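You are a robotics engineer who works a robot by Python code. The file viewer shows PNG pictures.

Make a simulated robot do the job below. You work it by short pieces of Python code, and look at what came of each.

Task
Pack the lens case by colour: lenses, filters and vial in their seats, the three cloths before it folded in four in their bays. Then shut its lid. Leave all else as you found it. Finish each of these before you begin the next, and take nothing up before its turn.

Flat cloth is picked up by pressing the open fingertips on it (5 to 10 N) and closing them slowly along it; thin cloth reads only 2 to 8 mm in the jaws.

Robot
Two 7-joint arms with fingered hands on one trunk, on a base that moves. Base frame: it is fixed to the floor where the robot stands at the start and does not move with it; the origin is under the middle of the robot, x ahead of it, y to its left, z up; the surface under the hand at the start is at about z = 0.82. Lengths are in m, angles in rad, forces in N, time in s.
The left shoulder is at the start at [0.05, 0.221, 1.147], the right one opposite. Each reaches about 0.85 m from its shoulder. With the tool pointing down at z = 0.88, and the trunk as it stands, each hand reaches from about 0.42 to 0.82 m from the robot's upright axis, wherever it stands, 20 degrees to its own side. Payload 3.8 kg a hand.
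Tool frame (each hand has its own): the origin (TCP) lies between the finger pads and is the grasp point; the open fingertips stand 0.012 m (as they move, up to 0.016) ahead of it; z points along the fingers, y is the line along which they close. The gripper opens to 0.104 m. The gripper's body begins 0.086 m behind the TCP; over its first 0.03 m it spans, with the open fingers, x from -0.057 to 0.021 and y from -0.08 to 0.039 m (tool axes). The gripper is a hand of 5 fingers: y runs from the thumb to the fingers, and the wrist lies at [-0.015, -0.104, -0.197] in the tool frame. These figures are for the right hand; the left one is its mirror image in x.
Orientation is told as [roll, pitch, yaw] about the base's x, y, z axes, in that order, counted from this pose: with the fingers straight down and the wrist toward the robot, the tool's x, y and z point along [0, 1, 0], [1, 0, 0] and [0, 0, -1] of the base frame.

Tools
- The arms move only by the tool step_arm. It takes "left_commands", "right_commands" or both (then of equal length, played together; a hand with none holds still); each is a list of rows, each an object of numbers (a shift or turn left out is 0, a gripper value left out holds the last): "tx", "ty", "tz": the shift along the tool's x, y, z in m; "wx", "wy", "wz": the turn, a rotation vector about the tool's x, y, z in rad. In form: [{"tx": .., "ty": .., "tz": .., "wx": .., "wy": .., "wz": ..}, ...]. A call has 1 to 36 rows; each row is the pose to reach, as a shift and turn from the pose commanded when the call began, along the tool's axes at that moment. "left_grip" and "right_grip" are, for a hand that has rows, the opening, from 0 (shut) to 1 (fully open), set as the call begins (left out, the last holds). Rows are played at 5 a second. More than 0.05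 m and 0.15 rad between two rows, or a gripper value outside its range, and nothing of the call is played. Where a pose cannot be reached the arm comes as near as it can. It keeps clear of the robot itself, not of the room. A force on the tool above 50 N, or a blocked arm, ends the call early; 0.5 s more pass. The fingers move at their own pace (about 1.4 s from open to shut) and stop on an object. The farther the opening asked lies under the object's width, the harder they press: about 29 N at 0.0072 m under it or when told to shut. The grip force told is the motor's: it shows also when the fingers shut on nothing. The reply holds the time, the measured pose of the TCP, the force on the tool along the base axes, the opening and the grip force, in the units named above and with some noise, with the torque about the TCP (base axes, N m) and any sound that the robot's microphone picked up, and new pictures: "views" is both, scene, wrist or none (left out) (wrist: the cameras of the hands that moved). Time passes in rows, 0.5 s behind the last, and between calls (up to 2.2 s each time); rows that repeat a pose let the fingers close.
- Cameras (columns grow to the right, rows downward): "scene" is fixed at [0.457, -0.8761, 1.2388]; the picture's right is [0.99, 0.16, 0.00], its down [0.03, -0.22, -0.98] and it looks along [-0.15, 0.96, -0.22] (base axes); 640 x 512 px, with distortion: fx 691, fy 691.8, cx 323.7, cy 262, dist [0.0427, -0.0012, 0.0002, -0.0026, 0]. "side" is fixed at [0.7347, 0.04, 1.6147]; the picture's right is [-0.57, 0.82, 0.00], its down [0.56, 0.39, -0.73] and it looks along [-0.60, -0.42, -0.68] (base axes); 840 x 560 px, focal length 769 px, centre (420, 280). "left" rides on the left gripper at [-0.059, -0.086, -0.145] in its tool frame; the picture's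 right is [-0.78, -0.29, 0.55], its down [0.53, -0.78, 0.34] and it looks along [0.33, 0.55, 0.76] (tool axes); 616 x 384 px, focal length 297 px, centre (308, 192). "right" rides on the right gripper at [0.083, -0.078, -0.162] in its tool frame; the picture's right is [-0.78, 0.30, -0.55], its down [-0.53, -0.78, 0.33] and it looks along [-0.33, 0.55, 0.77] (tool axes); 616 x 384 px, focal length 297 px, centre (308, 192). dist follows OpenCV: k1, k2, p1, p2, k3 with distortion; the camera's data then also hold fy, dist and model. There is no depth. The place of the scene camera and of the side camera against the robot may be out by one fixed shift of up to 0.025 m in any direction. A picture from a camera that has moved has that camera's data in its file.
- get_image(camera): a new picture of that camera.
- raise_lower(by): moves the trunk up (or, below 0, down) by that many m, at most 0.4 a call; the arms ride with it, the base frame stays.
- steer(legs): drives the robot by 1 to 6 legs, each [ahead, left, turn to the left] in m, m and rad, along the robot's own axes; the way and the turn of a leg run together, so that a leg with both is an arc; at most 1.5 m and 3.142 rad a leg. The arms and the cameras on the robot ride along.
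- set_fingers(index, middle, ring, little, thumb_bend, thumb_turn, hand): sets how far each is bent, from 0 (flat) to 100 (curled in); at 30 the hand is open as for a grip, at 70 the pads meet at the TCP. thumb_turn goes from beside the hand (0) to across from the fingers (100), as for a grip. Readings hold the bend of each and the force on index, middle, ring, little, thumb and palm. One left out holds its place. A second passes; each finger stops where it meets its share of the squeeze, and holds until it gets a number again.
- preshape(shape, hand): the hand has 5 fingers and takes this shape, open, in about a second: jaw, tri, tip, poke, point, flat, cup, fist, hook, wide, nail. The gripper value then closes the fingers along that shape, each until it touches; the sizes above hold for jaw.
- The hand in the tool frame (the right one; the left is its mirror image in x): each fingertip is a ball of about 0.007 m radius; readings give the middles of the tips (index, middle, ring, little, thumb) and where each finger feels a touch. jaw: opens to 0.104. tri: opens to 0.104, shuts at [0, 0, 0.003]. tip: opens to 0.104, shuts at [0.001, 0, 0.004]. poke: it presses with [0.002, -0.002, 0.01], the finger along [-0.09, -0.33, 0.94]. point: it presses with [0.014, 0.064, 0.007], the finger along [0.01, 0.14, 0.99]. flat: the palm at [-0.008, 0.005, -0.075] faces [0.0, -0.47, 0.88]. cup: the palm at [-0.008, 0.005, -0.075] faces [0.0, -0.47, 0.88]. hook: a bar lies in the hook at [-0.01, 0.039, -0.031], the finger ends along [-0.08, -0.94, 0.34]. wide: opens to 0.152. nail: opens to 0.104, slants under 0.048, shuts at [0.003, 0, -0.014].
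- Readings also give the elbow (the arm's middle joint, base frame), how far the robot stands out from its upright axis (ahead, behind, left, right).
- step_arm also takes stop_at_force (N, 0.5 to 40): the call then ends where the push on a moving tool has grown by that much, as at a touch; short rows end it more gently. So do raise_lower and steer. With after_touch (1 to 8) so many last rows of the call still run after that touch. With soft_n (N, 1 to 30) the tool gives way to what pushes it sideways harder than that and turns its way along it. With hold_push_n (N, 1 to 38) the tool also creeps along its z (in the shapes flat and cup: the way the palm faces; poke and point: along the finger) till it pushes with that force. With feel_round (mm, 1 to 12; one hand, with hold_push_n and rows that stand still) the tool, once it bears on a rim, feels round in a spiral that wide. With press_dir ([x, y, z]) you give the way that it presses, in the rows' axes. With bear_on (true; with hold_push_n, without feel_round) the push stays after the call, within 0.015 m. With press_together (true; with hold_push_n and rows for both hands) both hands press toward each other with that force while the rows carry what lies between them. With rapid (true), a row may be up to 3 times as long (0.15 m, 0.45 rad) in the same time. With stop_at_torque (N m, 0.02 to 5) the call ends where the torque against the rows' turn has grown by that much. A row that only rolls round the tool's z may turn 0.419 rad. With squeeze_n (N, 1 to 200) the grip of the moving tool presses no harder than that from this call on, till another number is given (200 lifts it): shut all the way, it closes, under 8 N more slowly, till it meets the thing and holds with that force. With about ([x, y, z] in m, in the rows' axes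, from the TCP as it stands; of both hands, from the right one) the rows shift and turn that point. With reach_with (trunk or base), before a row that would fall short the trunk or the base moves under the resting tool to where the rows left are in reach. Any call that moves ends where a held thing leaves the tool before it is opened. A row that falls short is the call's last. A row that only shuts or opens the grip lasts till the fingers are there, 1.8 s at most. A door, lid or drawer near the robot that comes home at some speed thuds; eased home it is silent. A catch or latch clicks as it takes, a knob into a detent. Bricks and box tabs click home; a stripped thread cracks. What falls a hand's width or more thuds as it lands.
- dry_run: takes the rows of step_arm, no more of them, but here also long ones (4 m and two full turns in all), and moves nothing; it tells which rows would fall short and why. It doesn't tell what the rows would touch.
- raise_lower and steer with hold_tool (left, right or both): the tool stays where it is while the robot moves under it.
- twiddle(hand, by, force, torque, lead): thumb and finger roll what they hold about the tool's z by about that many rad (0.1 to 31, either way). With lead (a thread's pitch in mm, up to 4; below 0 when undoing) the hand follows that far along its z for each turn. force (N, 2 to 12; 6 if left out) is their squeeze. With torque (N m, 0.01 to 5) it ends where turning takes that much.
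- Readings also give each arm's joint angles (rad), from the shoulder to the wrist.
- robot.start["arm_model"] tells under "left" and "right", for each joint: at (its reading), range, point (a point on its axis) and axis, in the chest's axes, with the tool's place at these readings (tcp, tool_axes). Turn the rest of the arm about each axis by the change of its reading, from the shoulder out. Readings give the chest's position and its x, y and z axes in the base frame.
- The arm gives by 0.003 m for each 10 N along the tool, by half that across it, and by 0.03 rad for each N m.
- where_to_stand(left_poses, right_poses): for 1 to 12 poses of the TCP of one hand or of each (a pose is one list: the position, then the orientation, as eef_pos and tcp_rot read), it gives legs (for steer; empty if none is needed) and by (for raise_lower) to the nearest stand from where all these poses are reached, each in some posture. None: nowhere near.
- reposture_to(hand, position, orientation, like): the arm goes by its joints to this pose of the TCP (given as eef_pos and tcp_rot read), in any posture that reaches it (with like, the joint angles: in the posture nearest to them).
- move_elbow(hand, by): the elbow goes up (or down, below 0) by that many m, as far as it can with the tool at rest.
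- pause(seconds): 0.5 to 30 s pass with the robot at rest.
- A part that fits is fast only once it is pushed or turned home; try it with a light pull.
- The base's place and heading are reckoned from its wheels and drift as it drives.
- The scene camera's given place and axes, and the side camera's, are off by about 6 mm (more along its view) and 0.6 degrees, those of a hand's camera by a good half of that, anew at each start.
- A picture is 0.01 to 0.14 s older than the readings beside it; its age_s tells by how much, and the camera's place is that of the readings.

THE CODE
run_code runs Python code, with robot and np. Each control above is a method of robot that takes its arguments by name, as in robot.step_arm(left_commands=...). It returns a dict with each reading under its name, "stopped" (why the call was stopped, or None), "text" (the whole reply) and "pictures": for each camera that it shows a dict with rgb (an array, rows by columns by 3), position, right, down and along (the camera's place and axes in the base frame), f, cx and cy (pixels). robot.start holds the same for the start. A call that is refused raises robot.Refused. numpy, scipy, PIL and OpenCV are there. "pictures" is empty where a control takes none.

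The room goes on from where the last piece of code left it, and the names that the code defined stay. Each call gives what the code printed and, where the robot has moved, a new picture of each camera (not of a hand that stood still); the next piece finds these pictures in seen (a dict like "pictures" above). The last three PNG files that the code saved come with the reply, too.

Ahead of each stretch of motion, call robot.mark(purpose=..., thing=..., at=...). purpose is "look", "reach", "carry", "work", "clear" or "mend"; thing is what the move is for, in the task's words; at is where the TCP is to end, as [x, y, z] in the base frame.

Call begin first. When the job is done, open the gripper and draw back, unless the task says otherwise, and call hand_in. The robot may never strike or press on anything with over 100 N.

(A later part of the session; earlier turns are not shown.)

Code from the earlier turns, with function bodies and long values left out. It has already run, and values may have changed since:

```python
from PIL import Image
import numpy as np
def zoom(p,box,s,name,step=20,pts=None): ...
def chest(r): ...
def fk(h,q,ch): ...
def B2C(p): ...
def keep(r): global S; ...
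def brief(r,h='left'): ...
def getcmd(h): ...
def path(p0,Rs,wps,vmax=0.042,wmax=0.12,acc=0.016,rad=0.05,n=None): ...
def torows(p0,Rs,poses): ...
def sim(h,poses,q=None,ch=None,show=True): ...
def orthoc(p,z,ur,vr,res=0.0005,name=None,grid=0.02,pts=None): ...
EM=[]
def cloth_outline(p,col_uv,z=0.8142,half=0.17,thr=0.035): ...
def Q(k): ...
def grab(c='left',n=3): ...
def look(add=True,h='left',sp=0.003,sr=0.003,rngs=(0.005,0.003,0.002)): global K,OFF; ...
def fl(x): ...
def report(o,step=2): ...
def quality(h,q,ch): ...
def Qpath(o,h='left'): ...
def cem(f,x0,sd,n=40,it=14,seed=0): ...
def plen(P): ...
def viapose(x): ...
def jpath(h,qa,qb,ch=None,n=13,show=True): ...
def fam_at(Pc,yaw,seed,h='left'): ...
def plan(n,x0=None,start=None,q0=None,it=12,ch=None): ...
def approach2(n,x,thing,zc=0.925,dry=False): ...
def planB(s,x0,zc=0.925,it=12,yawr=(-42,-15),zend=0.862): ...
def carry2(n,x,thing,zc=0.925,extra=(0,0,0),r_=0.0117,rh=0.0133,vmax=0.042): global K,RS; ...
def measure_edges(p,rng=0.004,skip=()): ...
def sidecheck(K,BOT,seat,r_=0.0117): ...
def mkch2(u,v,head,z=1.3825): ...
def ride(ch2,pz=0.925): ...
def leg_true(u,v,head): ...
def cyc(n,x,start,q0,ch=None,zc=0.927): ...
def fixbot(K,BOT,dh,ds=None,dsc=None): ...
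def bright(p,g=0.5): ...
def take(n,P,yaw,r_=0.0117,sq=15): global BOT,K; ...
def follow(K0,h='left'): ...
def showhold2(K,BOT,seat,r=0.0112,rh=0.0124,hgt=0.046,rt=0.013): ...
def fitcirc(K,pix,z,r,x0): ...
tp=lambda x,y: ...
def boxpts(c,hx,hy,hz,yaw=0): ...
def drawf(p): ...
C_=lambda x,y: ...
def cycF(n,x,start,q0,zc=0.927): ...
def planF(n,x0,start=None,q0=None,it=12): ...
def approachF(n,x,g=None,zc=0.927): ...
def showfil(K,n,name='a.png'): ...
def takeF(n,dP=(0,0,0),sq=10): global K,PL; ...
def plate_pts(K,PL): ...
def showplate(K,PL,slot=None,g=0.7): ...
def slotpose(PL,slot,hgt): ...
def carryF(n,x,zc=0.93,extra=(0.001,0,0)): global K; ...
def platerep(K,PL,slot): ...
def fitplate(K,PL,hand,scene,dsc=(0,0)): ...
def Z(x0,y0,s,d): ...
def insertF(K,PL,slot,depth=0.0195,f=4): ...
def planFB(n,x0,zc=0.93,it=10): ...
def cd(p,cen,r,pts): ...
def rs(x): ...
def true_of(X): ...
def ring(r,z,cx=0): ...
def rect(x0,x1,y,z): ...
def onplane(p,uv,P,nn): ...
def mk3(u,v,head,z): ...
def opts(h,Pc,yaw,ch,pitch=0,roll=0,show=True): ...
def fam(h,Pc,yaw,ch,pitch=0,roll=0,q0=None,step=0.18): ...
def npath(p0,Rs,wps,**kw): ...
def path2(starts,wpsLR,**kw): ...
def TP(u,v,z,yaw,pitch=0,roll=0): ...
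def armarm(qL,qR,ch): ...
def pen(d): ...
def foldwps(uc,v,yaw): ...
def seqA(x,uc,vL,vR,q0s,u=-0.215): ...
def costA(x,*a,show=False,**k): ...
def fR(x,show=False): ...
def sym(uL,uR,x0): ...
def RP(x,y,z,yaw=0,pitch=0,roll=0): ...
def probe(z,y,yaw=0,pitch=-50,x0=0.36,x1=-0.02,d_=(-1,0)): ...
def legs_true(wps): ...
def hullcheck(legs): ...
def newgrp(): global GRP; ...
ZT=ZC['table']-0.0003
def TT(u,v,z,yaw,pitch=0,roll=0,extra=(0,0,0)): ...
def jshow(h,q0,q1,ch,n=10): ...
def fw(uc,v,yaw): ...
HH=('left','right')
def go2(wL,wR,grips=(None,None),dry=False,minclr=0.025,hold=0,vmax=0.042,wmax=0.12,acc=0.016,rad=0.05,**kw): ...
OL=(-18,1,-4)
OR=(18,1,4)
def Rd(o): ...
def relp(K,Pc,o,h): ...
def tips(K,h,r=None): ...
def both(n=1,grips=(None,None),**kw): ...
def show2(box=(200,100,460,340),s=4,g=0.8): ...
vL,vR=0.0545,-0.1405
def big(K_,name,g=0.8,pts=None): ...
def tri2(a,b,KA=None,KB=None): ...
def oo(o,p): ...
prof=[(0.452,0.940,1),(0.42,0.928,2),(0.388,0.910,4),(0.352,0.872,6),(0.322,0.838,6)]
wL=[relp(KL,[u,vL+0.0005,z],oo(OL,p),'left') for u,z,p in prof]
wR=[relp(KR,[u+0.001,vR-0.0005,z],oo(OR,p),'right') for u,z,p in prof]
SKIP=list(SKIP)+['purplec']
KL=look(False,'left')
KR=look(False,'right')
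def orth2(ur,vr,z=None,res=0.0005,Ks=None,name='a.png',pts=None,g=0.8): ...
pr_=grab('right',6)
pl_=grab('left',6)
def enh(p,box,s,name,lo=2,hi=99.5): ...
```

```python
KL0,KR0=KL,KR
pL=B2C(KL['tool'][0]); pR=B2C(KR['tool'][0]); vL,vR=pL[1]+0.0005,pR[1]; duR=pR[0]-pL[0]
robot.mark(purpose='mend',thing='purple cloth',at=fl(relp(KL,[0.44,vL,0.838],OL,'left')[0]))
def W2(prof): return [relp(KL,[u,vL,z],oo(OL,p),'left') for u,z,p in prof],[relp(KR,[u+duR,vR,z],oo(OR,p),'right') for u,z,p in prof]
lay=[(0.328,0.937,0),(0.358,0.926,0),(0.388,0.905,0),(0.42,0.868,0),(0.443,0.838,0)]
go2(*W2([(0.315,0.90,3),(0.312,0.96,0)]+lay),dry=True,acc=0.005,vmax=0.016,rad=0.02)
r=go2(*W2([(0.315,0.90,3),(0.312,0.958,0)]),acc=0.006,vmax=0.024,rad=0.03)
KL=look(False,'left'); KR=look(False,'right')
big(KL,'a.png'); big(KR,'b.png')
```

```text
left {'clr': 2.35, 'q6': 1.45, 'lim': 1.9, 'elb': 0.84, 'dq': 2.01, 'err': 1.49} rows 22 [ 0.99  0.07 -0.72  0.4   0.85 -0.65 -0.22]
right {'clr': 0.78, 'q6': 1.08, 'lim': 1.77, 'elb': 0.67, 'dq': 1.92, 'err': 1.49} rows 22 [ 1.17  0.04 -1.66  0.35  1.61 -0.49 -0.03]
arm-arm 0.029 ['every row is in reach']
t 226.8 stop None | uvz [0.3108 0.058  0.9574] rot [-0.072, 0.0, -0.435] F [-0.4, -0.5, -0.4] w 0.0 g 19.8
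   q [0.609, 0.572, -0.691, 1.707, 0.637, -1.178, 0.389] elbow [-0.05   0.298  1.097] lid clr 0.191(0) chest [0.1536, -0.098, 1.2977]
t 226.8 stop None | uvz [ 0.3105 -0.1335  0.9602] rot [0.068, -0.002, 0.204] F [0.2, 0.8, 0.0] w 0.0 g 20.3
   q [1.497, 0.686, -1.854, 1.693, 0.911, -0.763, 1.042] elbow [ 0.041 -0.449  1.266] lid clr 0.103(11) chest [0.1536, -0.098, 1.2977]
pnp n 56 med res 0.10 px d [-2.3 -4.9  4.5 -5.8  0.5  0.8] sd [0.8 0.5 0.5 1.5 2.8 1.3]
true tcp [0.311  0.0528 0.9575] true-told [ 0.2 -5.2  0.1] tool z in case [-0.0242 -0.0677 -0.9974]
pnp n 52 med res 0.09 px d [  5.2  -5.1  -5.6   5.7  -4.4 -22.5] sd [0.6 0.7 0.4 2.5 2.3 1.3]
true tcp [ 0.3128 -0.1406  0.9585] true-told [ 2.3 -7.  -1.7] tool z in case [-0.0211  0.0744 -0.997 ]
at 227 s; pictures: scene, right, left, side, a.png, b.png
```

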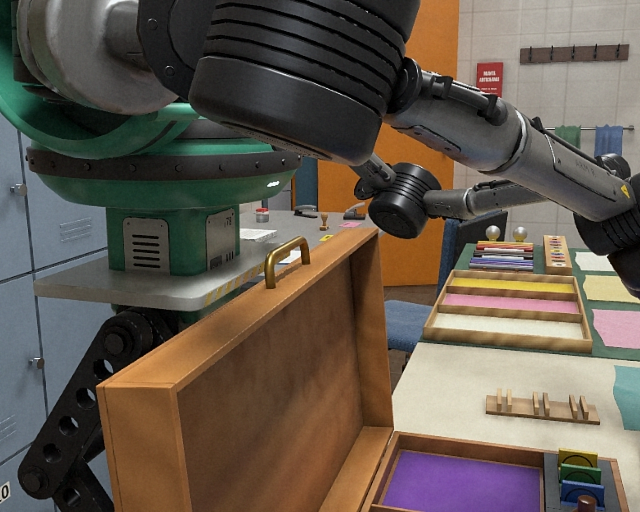

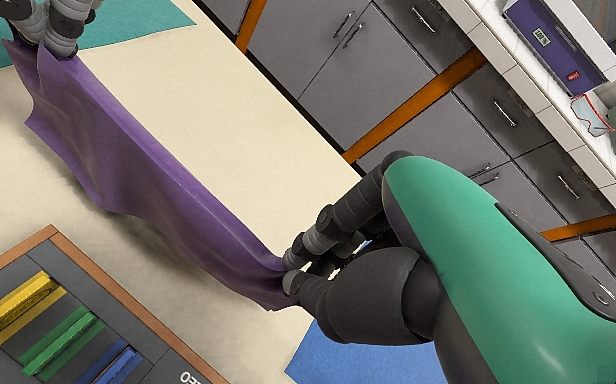

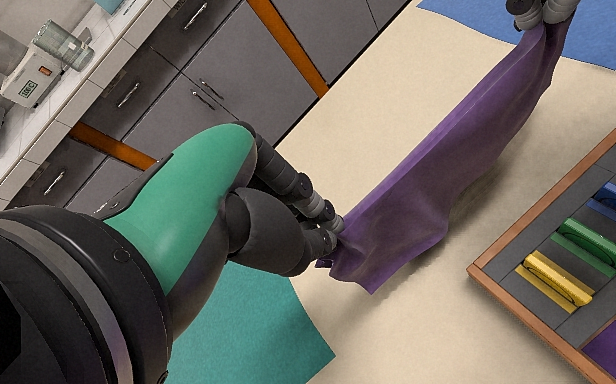

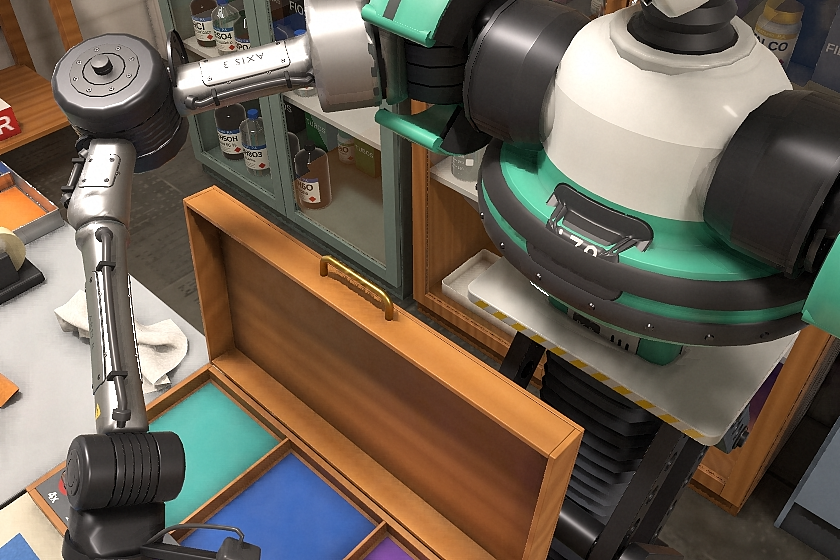

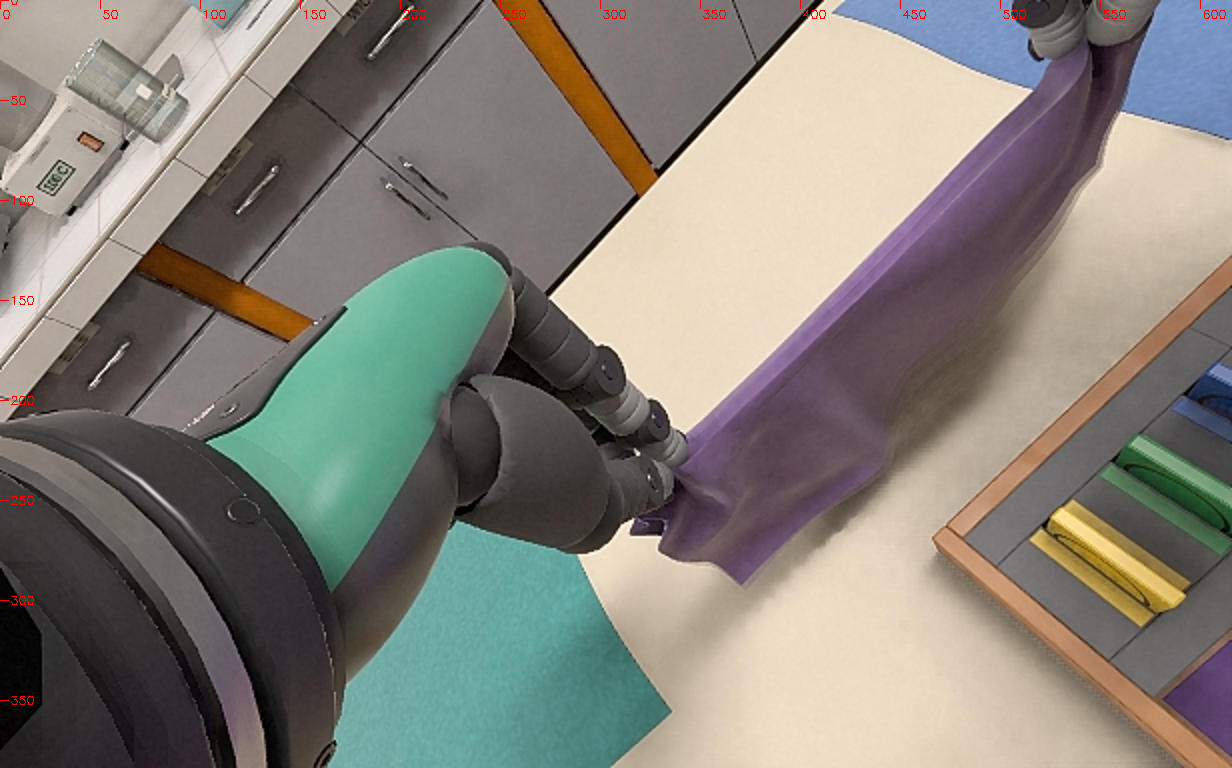

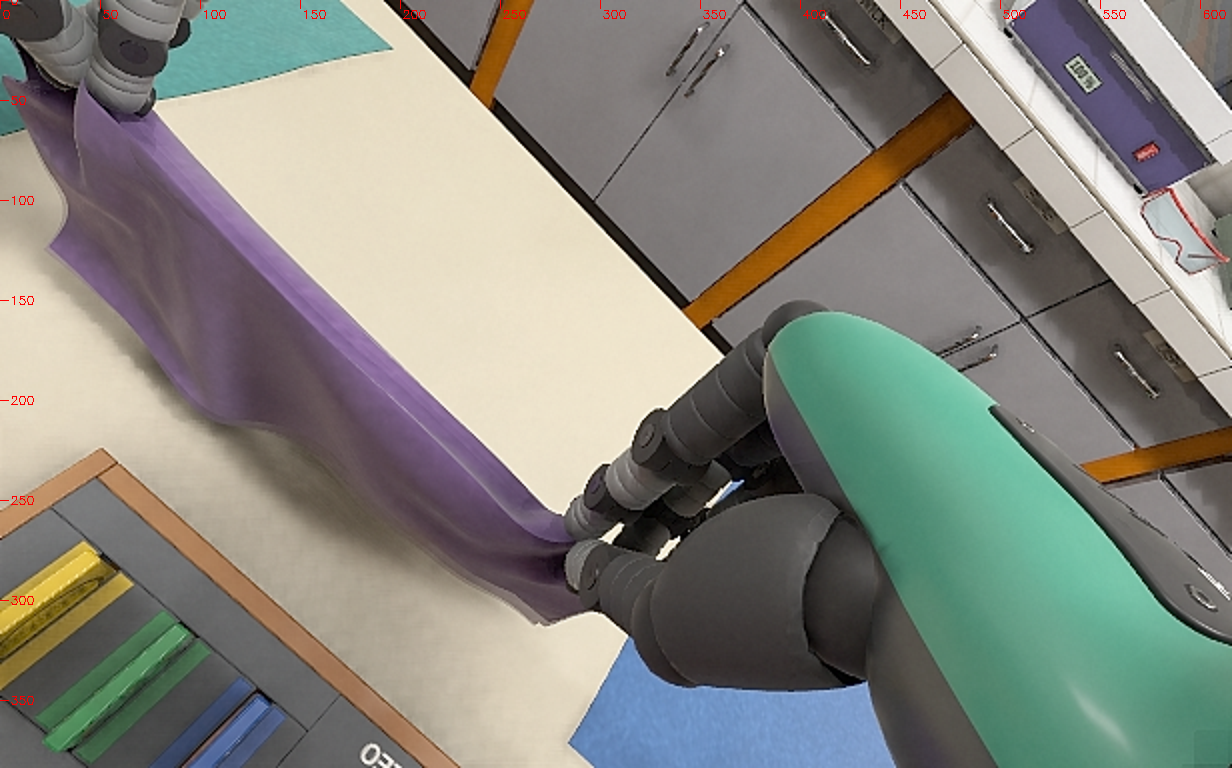

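```python
KL=look(False,'left'); KR=look(False,'right'); KL0,KR0=KL,KR
big(KL,'a.png'); big(KR,'b.png')
lay=[(0.322,0.937,0),(0.352,0.927,0),(0.385,0.906,1),(0.418,0.868,2),(0.441,0.839,3)]
os_=go2(*W2(lay),dry=True,acc=0.005,vmax=0.018,rad=0.02)
```

```text
pnp n 51 med res 0.09 px d [-2.3 -4.9  4.6 -5.8  0.6  0.6] sd [0.9 0.5 0.5 1.6 2.9 1.3]
true tcp [0.311  0.0528 0.9576] true-told [ 0.2 -5.2  0.2] tool z in case [-0.0243 -0.0677 -0.9974]
pnp n 51 med res 0.09 px d [  5.2  -4.8  -5.6   5.   -4.6 -22.6] sd [0.6 0.7 0.5 2.6 2.3 1.3]
true tcp [ 0.3128 -0.1405  0.9586] true-told [ 2.2 -6.9 -1.6] tool z in case [-0.0207  0.0739 -0.9971]
left {'clr': 2.59, 'q6': 1.42, 'lim': 2.18, 'elb': 1.43, 'dq': 2.3, 'err': 1.49} rows 14 [ 0.91  0.14 -0.73  0.58  0.81 -0.64 -0.13]
right {'clr': 0.99, 'q6': 0.91, 'lim': 2.19, 'elb': 1.31, 'dq': 2.24, 'err': 1.49} rows 14 [ 1.19  0.15 -1.75  0.54  1.49 -0.41  0.19]
arm-arm 0.030 ['every row is in reach']
at 228 s; pictures: scene, side, a.png, b.png
```

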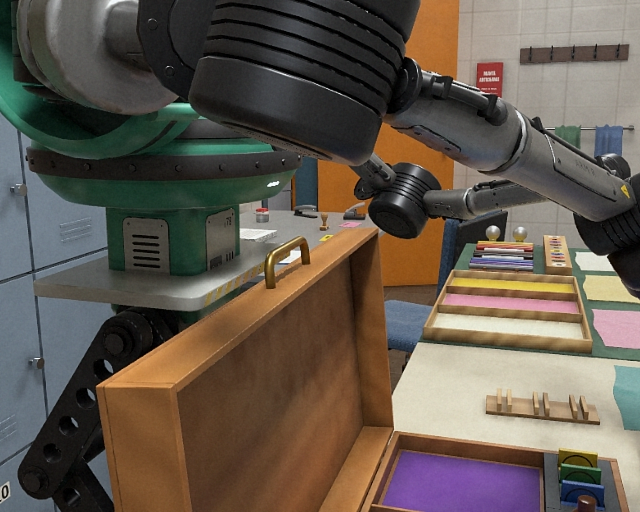

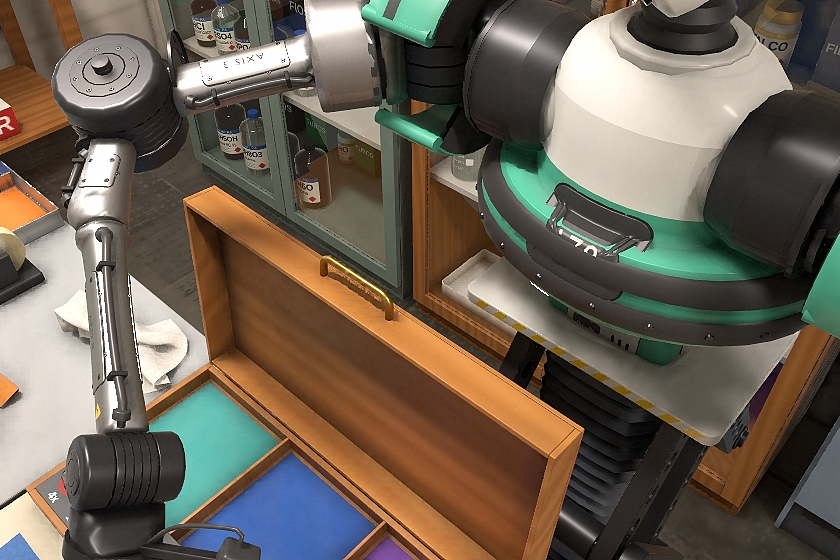

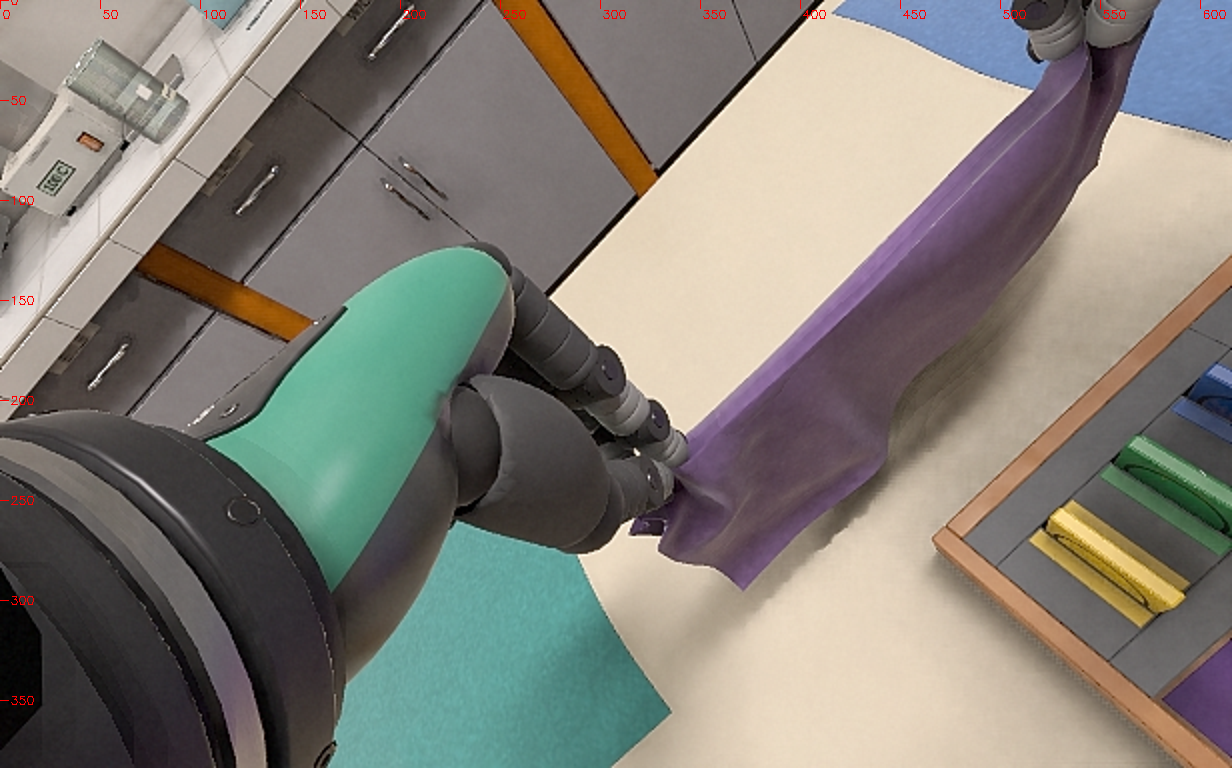

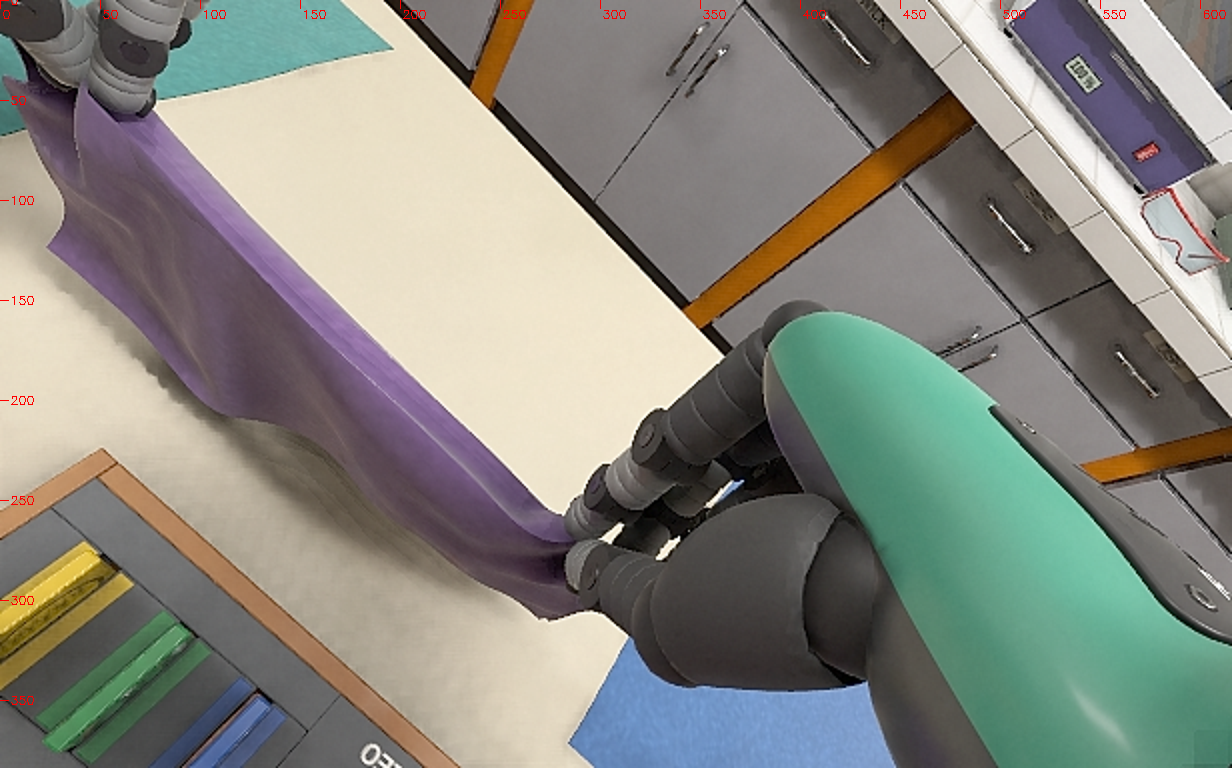

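```python
for a,b in [((372,295),(24,123)),((441,235),(112,208)),((549,82),(272,310))]: print(tri2(a,b))
def edge3(ptsL,polyR,KA=None,KB=None):
    "3-D points of a curve marked in the left picture, matched by epipolar search on a polyline in the right picture"
    KA=KA or KL; KB=KB or KR; PR=np.array(polyR,float); s=np.r_[0,np.cumsum(np.linalg.norm(np.diff(PR,axis=0),axis=1))]; ss=np.linspace(0,s[-1],200); PR=np.c_[np.interp(ss,s,PR[:,0]),np.interp(ss,s,PR[:,1])]
    for a in ptsL:
        res=[tri2(a,b,KA,KB) for b in PR]; i=int(np.argmin([x[1] for x in res])); print(a,np.round(PR[i]),res[i])
pl_=grab('left',4); pr_=grab('right',4)
enh(pl_,(430,0,616,200),5,'a.png'); enh(pr_,(130,180,330,340),5,'b.png')
```

```text
(array([0.2889, 0.0715, 0.8546]), 0.7)
(array([ 0.2922, -0.0115,  0.8312]), 1.4)
(array([ 0.3157, -0.1712,  0.8548]), 0.9)
at 228 s; pictures: a.png, b.png
```

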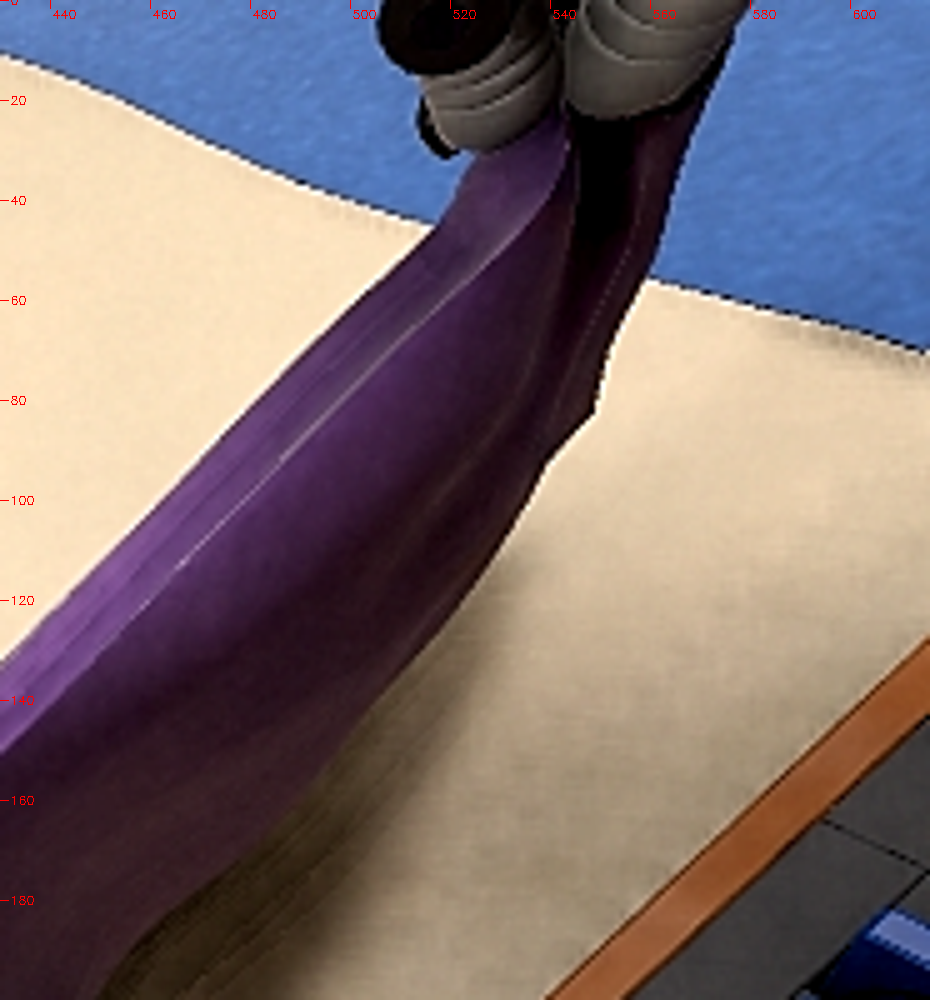

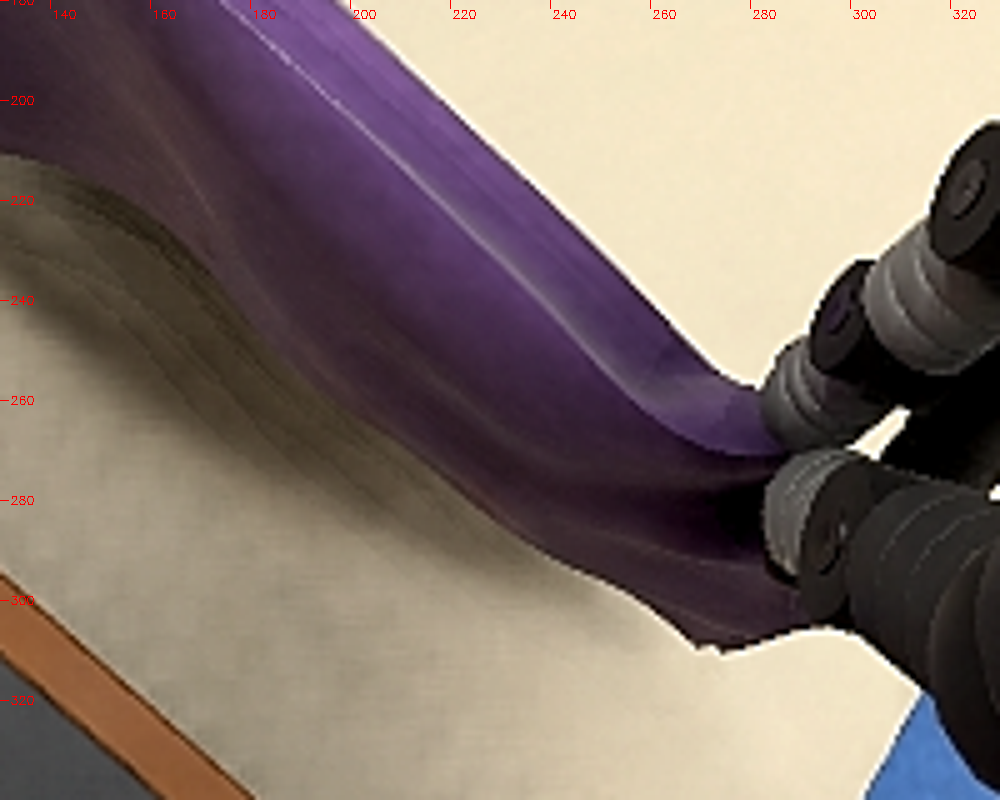

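```python
lay=[(0.303,0.953,0),(0.318,0.938,0),(0.347,0.925,2),(0.388,0.908,5),(0.428,0.873,8),(0.458,0.839,9)]
os_=go2(*W2(lay),dry=True,acc=0.005,vmax=0.018,rad=0.015)
r=go2(*W2(lay),acc=0.005,vmax=0.018,rad=0.015)
KL=follow(KL0,'left'); KR=follow(KR0,'right'); print(B2C(KL['tool'][0]),B2C(KR['tool'][0]))
orth2((0.28,0.52),(-0.22,0.14),res=0.0004)
```

```text
left {'clr': 2.48, 'q6': 1.1, 'lim': 2.09, 'elb': 1.16, 'dq': 2.08, 'err': 1.49} rows 15 [ 0.92  0.12 -0.72  0.5   0.91 -0.49 -0.26]
right {'clr': 0.84, 'q6': 0.61, 'lim': 2.06, 'elb': 1.05, 'dq': 1.39, 'err': 1.49} rows 15 [ 1.17  0.11 -1.76  0.47  1.58 -0.28  0.08]
arm-arm 0.030 ['every row is in reach']
t 231.8 stop None | uvz [0.4579 0.0593 0.8393] rot [-0.07, -0.157, -0.431] F [-0.3, -1.2, -0.1] w 0.0 g 19.9
   q [0.916, 0.117, -0.707, 0.501, 0.888, -0.499, -0.258] elbow [0.033 0.171 1.133] lid clr 0.110(12) chest [0.1536, -0.0982, 1.2984]
t 231.8 stop None | uvz [ 0.4578 -0.134   0.8401] rot [0.063, -0.153, 0.203] F [0.2, 1.2, 0.2] w 0.0 g 20.0
   q [1.155, 0.113, -1.723, 0.459, 1.56, -0.291, 0.07] elbow [ 0.062 -0.289  1.169] lid clr 0.036(11) chest [0.1536, -0.0982, 1.2984]
[0.45881705 0.05342419 0.83992515] [ 0.45994608 -0.14362385  0.83840128]
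at 232 s; pictures: scene, right, left, side, a.png
```

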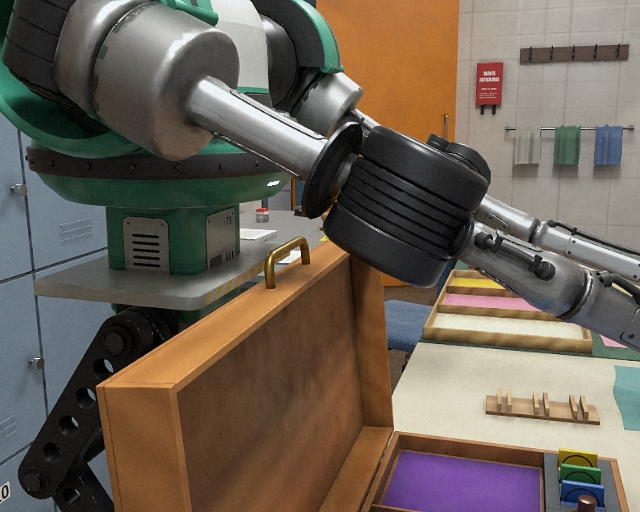

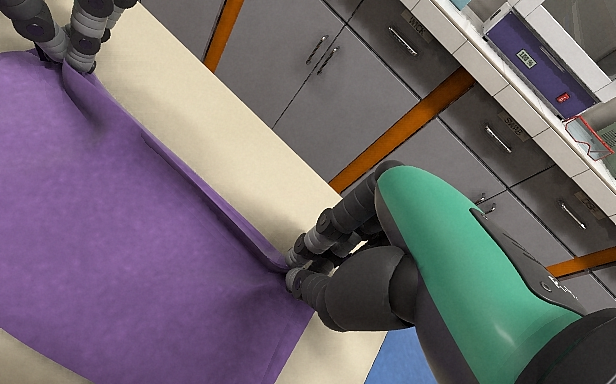

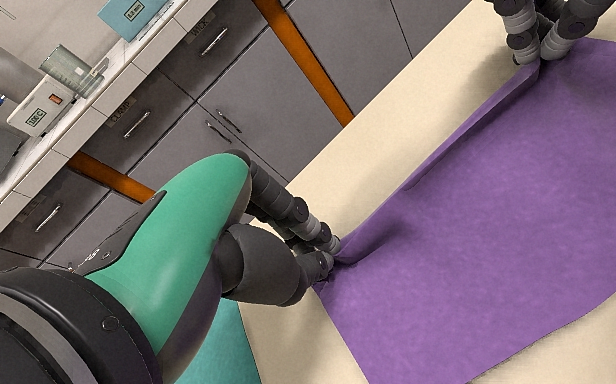

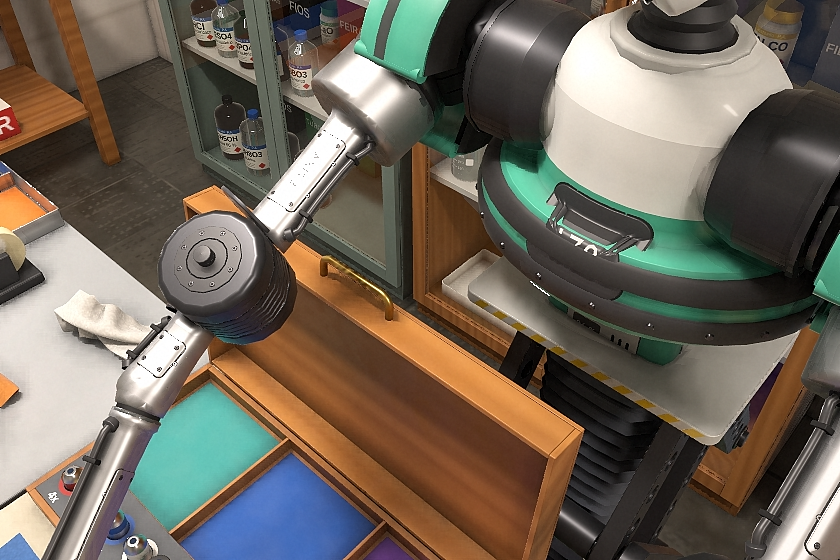

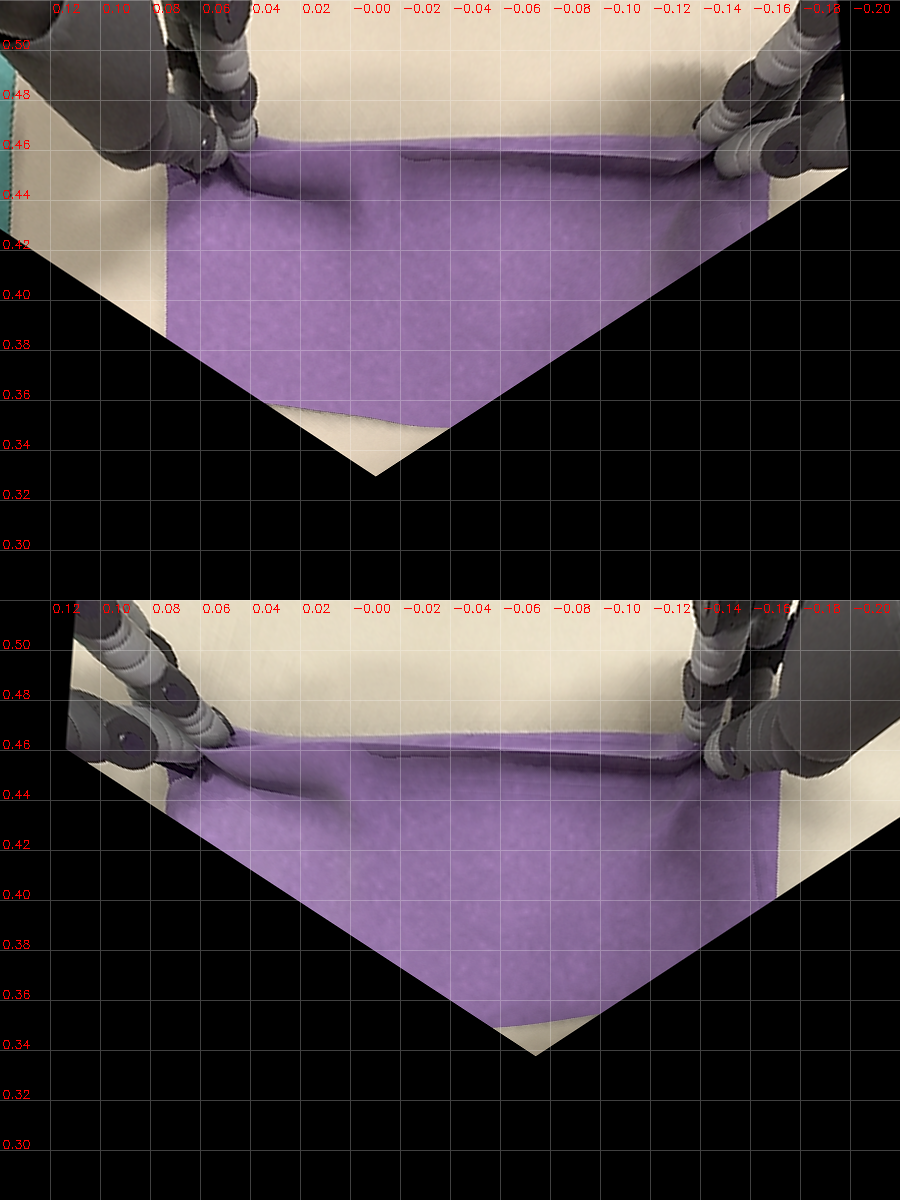

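```python
robot.mark(purpose='clear',thing='purple cloth',at=fl(relp(KL,[0.43,vL,0.91],OL,'left')[0]))
def run2(PLs,PRs,grips=(None,None),**kw):
    a={h+'_commands':torows(*getcmd(h),P_) for h,P_ in zip(HH,(PLs,PRs))}
    for h,g in zip(HH,grips):
        if g is not None: a[h+'_grip']=float(g)
    r=keep(robot.step_arm(**a,**kw)); brief(r,'left'); brief(r,'right'); return r
prof=[(0.459,0.8395,9),(0.461,0.841,9),(0.462,0.847,9),(0.461,0.86,9),(0.455,0.882,8),(0.44,0.908,6),(0.42,0.93,4),(0.405,0.943,3),(0.40,0.947,2)]
r=run2(*W2(prof),grips=(0.3,0.3))
KL=look(False,'left'); KR=look(False,'right')
orth2((0.28,0.52),(-0.22,0.14),res=0.0004)
```

```text
t 234.0 stop None | uvz [0.399  0.0584 0.9462] rot [-0.071, -0.038, -0.433] F [0.1, -0.5, -0.3] w 0.0322 g 0.1
   q [0.813, 0.417, -0.752, 1.274, 0.7, -1.011, 0.229] elbow [1.000e-03 2.560e-01 1.119e+00] lid clr 0.188(12) chest [0.1539, -0.098, 1.2977]
t 234.0 stop None | uvz [ 0.4003 -0.1332  0.9477] rot [0.061, -0.037, 0.197] F [0.0, 0.2, -0.2] w 0.0333 g 0.1
   q [1.534, 0.457, -1.963, 1.25, 1.182, -0.562, 0.817] elbow [ 0.072 -0.389  1.27 ] lid clr 0.113(2) chest [0.1539, -0.098, 1.2977]
pnp n 20 med res 0.21 px d [ -1.   -3.4   4.5 -13.5  -2.2   5.2] sd [1.4 1.7 0.8 3.9 3.2 2.5]
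true tcp [0.4009 0.0542 0.9465] true-told [ 1.9 -4.2  0.3] tool z in case [ 0.0164 -0.0852 -0.9962]
pnp n 8 med res 0.24 px d [ -1.7  -1.7  -4.1  -3.2  -3.5 -14. ] sd [2.2 1.3 0.7 2.8 4.4 3.8]
true tcp [ 0.3956 -0.1386  0.9478] true-told [-4.8 -5.4  0.1] tool z in case [ 0.0144  0.0697 -0.9975]
at 234 s; pictures: scene, right, left, side, a.png
```

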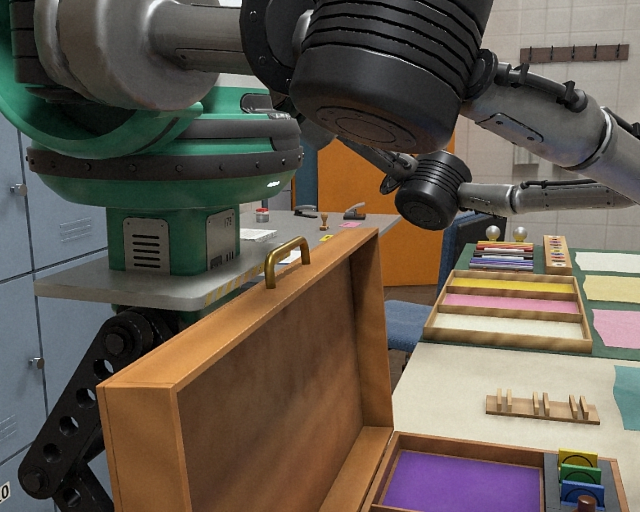

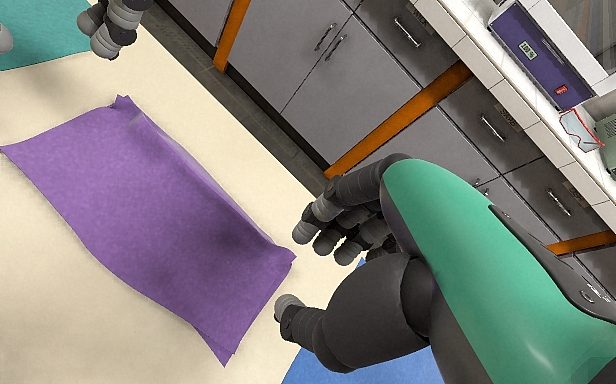

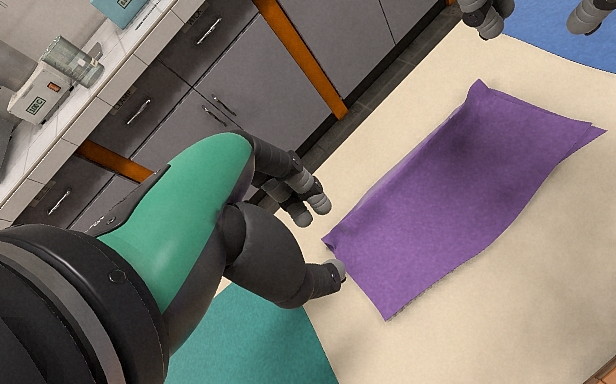

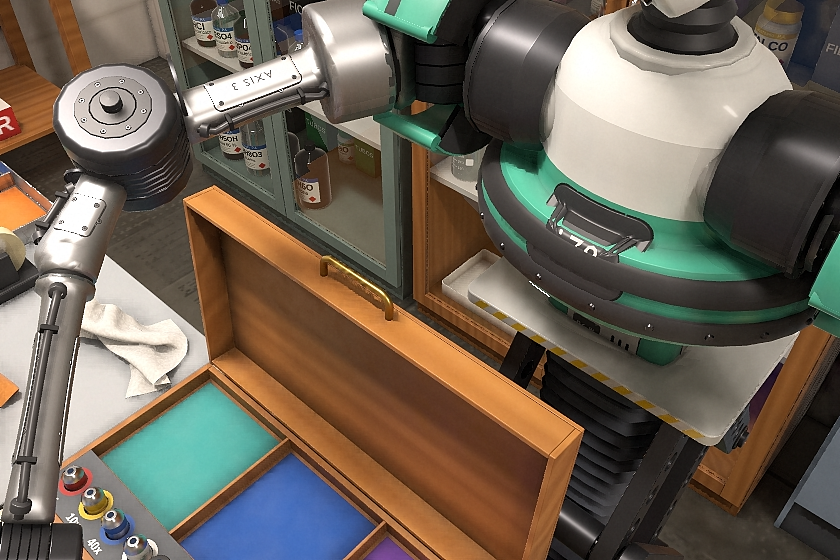

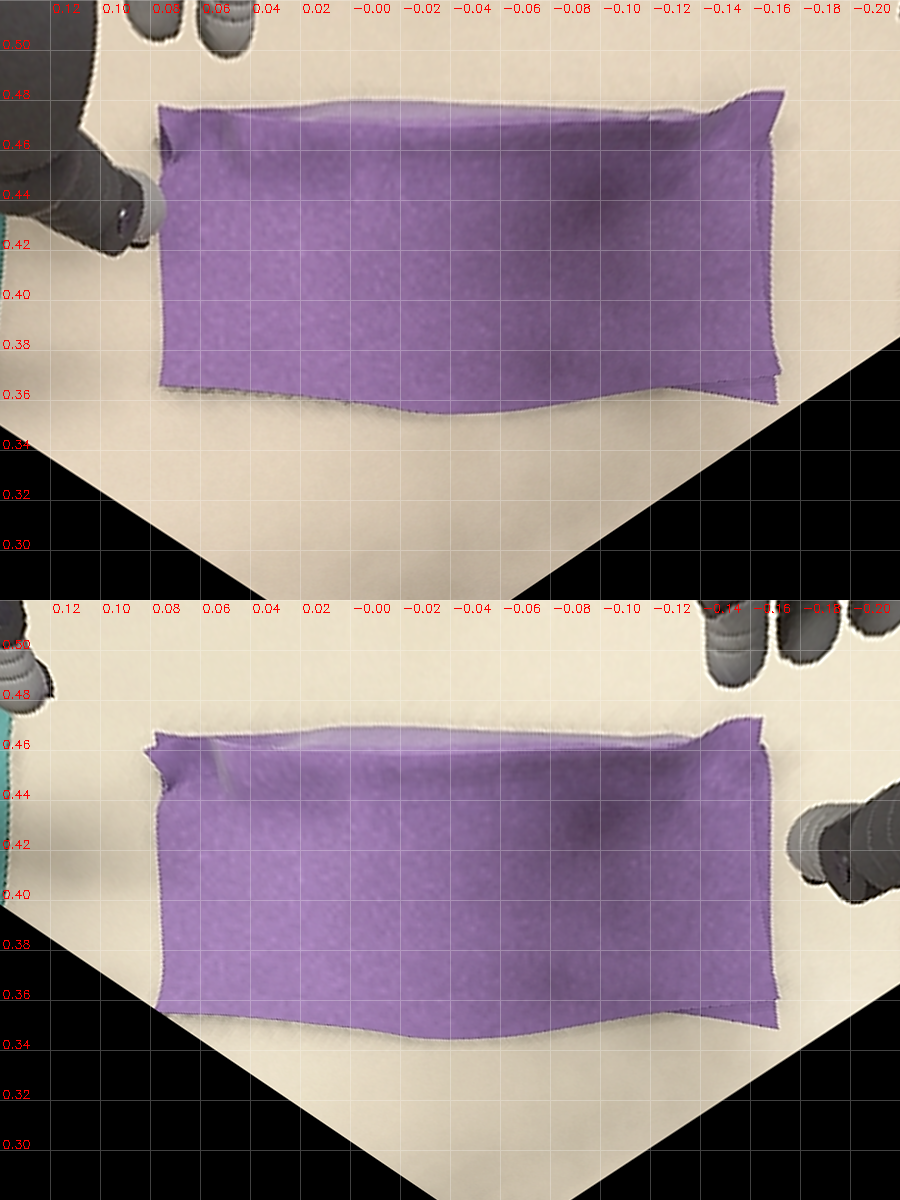

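```python
KL=follow(KL0,'left'); KR=follow(KR0,'right')
def outline(K_,uv,z=None,half=0.16):
    P,c=cloth_outline(Q(K_),uv,z=ZT+0.004 if z is None else z,half=half,thr=0.05); return P
for k in (KL,KR):
    P=outline(k,(0.41,-0.04)); m=np.abs(P[:,1]+0.047)<0.01; m2=np.abs(P[:,0]-0.405)<0.02; print('u at middle',P[m,0].min().round(4),P[m,0].max().round(4),'v',P[m2,1].min().round(4),P[m2,1].max().round(4))
print({n_:np.round(np.array([e['uv'] for e in EM if e['name']==n_]).mean(0),4).tolist() for n_ in sorted({e['name'] for e in EM}) if not n_.startswith('s_')})
def baywps(vc,tilt=-10,u=0.095,sg=1,P=TP):
    return [P(0.30,vc-sg*0.03,1.025,-90,0,-3),P(0.19,vc-sg*0.09,1.025,-90,0,-8),P(u,vc-sg*0.125,0.995,-90,0,tilt)],[P(u,vc-sg*0.10,0.965,-90,0,tilt),P(u,vc-sg*0.05,0.94,-90,sg*3,tilt),P(u,vc,0.90,-90,sg*8,tilt),P(u,vc+sg*0.042,0.852,-90,sg*10,tilt)]
qLnow=np.array(S['left_joint angles']); chn=chest(S)
def seqB(x,c,vc,q0,z=1.2975):
    h=np.radians(x[1]); u=-0.06-0.155*np.cos(h)-0.165*abs(np.sin(h)); ch=mk3(u,x[0],x[1],z); st=fk('left',q0,ch)[:2]
    A=path(*st,[TP(x[2],x[3],max(x[4],0.92),*x[5:8]),TP(c[0],c[1],0.885,-90),TP(c[0],c[1],0.83,-90)],rad=0.06); w1,w2=baywps(vc)
    B=path(*A[-1],[TP(c[0],c[1],0.98,-90)]+w1+w2,rad=0.04); return u,ch,A,B,sim('left',A+B,q=q0,ch=ch,show=False)
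def costB(x,*a,show=False,**k):
    u,ch,A,B,o=seqB(x,*a,**k); d=Qpath(o); d['q6']*=0.45/0.38; d['clr']*=0.045/0.035; d['err']=max(d['err'],-1)
    if show:
        print('u %.3f'%u,np.round(x,3).tolist(),{k:round(float(v),2) for k,v in d.items()},len(A),len(B),'start',np.round(B2C(A[0][0]),2))
        for i in (len(A)-1,len(A)+len(B)//2,len(o)-8,len(o)-4,len(o)-1): print('  ',i,'clr %.3f(%d)'%o[i][:2],np.round(o[i][3],2),np.round(o[i][4],2))
    return pen(d)+plen(A)+abs(x[1])/60*0.5+abs(x[0]+0.07)
for x0 in ([0.0,-50,0.40,-0.15,0.94,-78,0,0],[0.05,-40,0.40,-0.1,0.94,-75,0,0]):
    v,xB=cem(lambda x:costB(x,(0.412,-0.047),-0.089,qLnow),x0,[0.04,6,0.03,0.04,0.015,10,8,8],30,9); print(v); costB(xB,(0.412,-0.047),-0.089,qLnow,show=True)
```

```text
u at middle 0.353 0.471 v -0.166 0.075
u at middle 0.353 0.471 v -0.169 0.073
{'bf_f': [0.1732, -0.25], 'bluec': [0.4104, -0.3567], 'f_blue_f': [0.231, -0.105], 'f_blue_l': [0.2115, -0.0955], 'f_blue_n': [0.1915, -0.105], 'f_blue_r': [0.2115, -0.1167], 'f_green_f': [0.2319, -0.07], 'f_green_l': [0.2115, -0.0599], 'f_green_n': [0.1909, -0.07], 'f_green_r': [0.2115, -0.0824], 'f_yellow_f': [0.2309, -0.035], 'f_yellow_l': [0.2115, -0.0252], 'f_yellow_n': [0.1909, -0.035], 'f_yellow_r': [0.2115, -0.0473], 'far': [0.5667, -0.04], 'front': [0.2556, -0.25], 'near': [-0.0381, 0.21], 'pf_f': [0.1723, -0.09], 'pf_l': [0.0925, -0.0139], 'pf_n': [0.0124, -0.09], 'purplec': [0.4117, -0.0446], 'right': [0.1325, -0.5015], 'teal': [0.4163, 0.2558], 'tf_f': [0.174, -0.415], 'tf_r': [0.0925, -0.4895], 'tleft': [0.275, 0.4193], 'tright': [0.275, -0.5189]}
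1.2887852400653332
u -0.286 [0.021, -43.8, 0.419, -0.16, 0.929, -72.846, -12.635, 1.113] {'clr': 0.92, 'q6': 1.05, 'lim': 2.94, 'elb': 1.05, 'dq': 1.29, 'err': 1.49} 12 20 start [ 0.25 -0.32  0.93]
   11 clr 0.149(12) [ 0.84  0.63 -0.47  0.47  1.49 -1.11 -1.46] [0.13 0.15 1.15]
   22 clr 0.155(47) [ 0.62  0.88 -0.54  1.8   1.32 -1.24 -0.23] [0.13 0.23 1.14]
   24 clr 0.091(47) [ 0.59  0.8  -0.63  1.93  1.18 -1.2  -0.04] [0.11 0.22 1.12]
   28 clr 0.032(47) [ 0.02  1.17 -0.5   2.09  1.33 -0.65 -0.28] [0.08 0.34 1.17]
   31 clr 0.063(47) [-0.22  1.25 -0.46  2.    1.67 -0.4  -0.74] [0.07 0.36 1.19]
1.258807507883417
u -0.286 [0.012, -42.885, 0.364, -0.145, 0.937, -82.263, -6.625, -11.875] {'clr': 0.92, 'q6': 1.04, 'lim': 2.92, 'elb': 1.0, 'dq': 1.4, 'err': 1.49} 12 20 start [ 0.26 -0.32  0.94]
   11 clr 0.145(12) [ 0.85  0.63 -0.48  0.45  1.5  -1.11 -1.48] [0.13 0.14 1.15]
   22 clr 0.155(47) [ 0.62  0.89 -0.55  1.81  1.34 -1.23 -0.24] [0.12 0.23 1.15]
   24 clr 0.091(47) [ 0.58  0.82 -0.64  1.94  1.19 -1.2  -0.05] [0.11 0.22 1.13]
   28 clr 0.032(47) [ 0.03  1.19 -0.51  2.1   1.36 -0.64 -0.31] [0.08 0.34 1.17]
   31 clr 0.063(47) [-0.22  1.26 -0.47  2.    1.72 -0.4  -0.79] [0.07 0.36 1.19]
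at 234 s; pictures: none, as the robot has not moved
```

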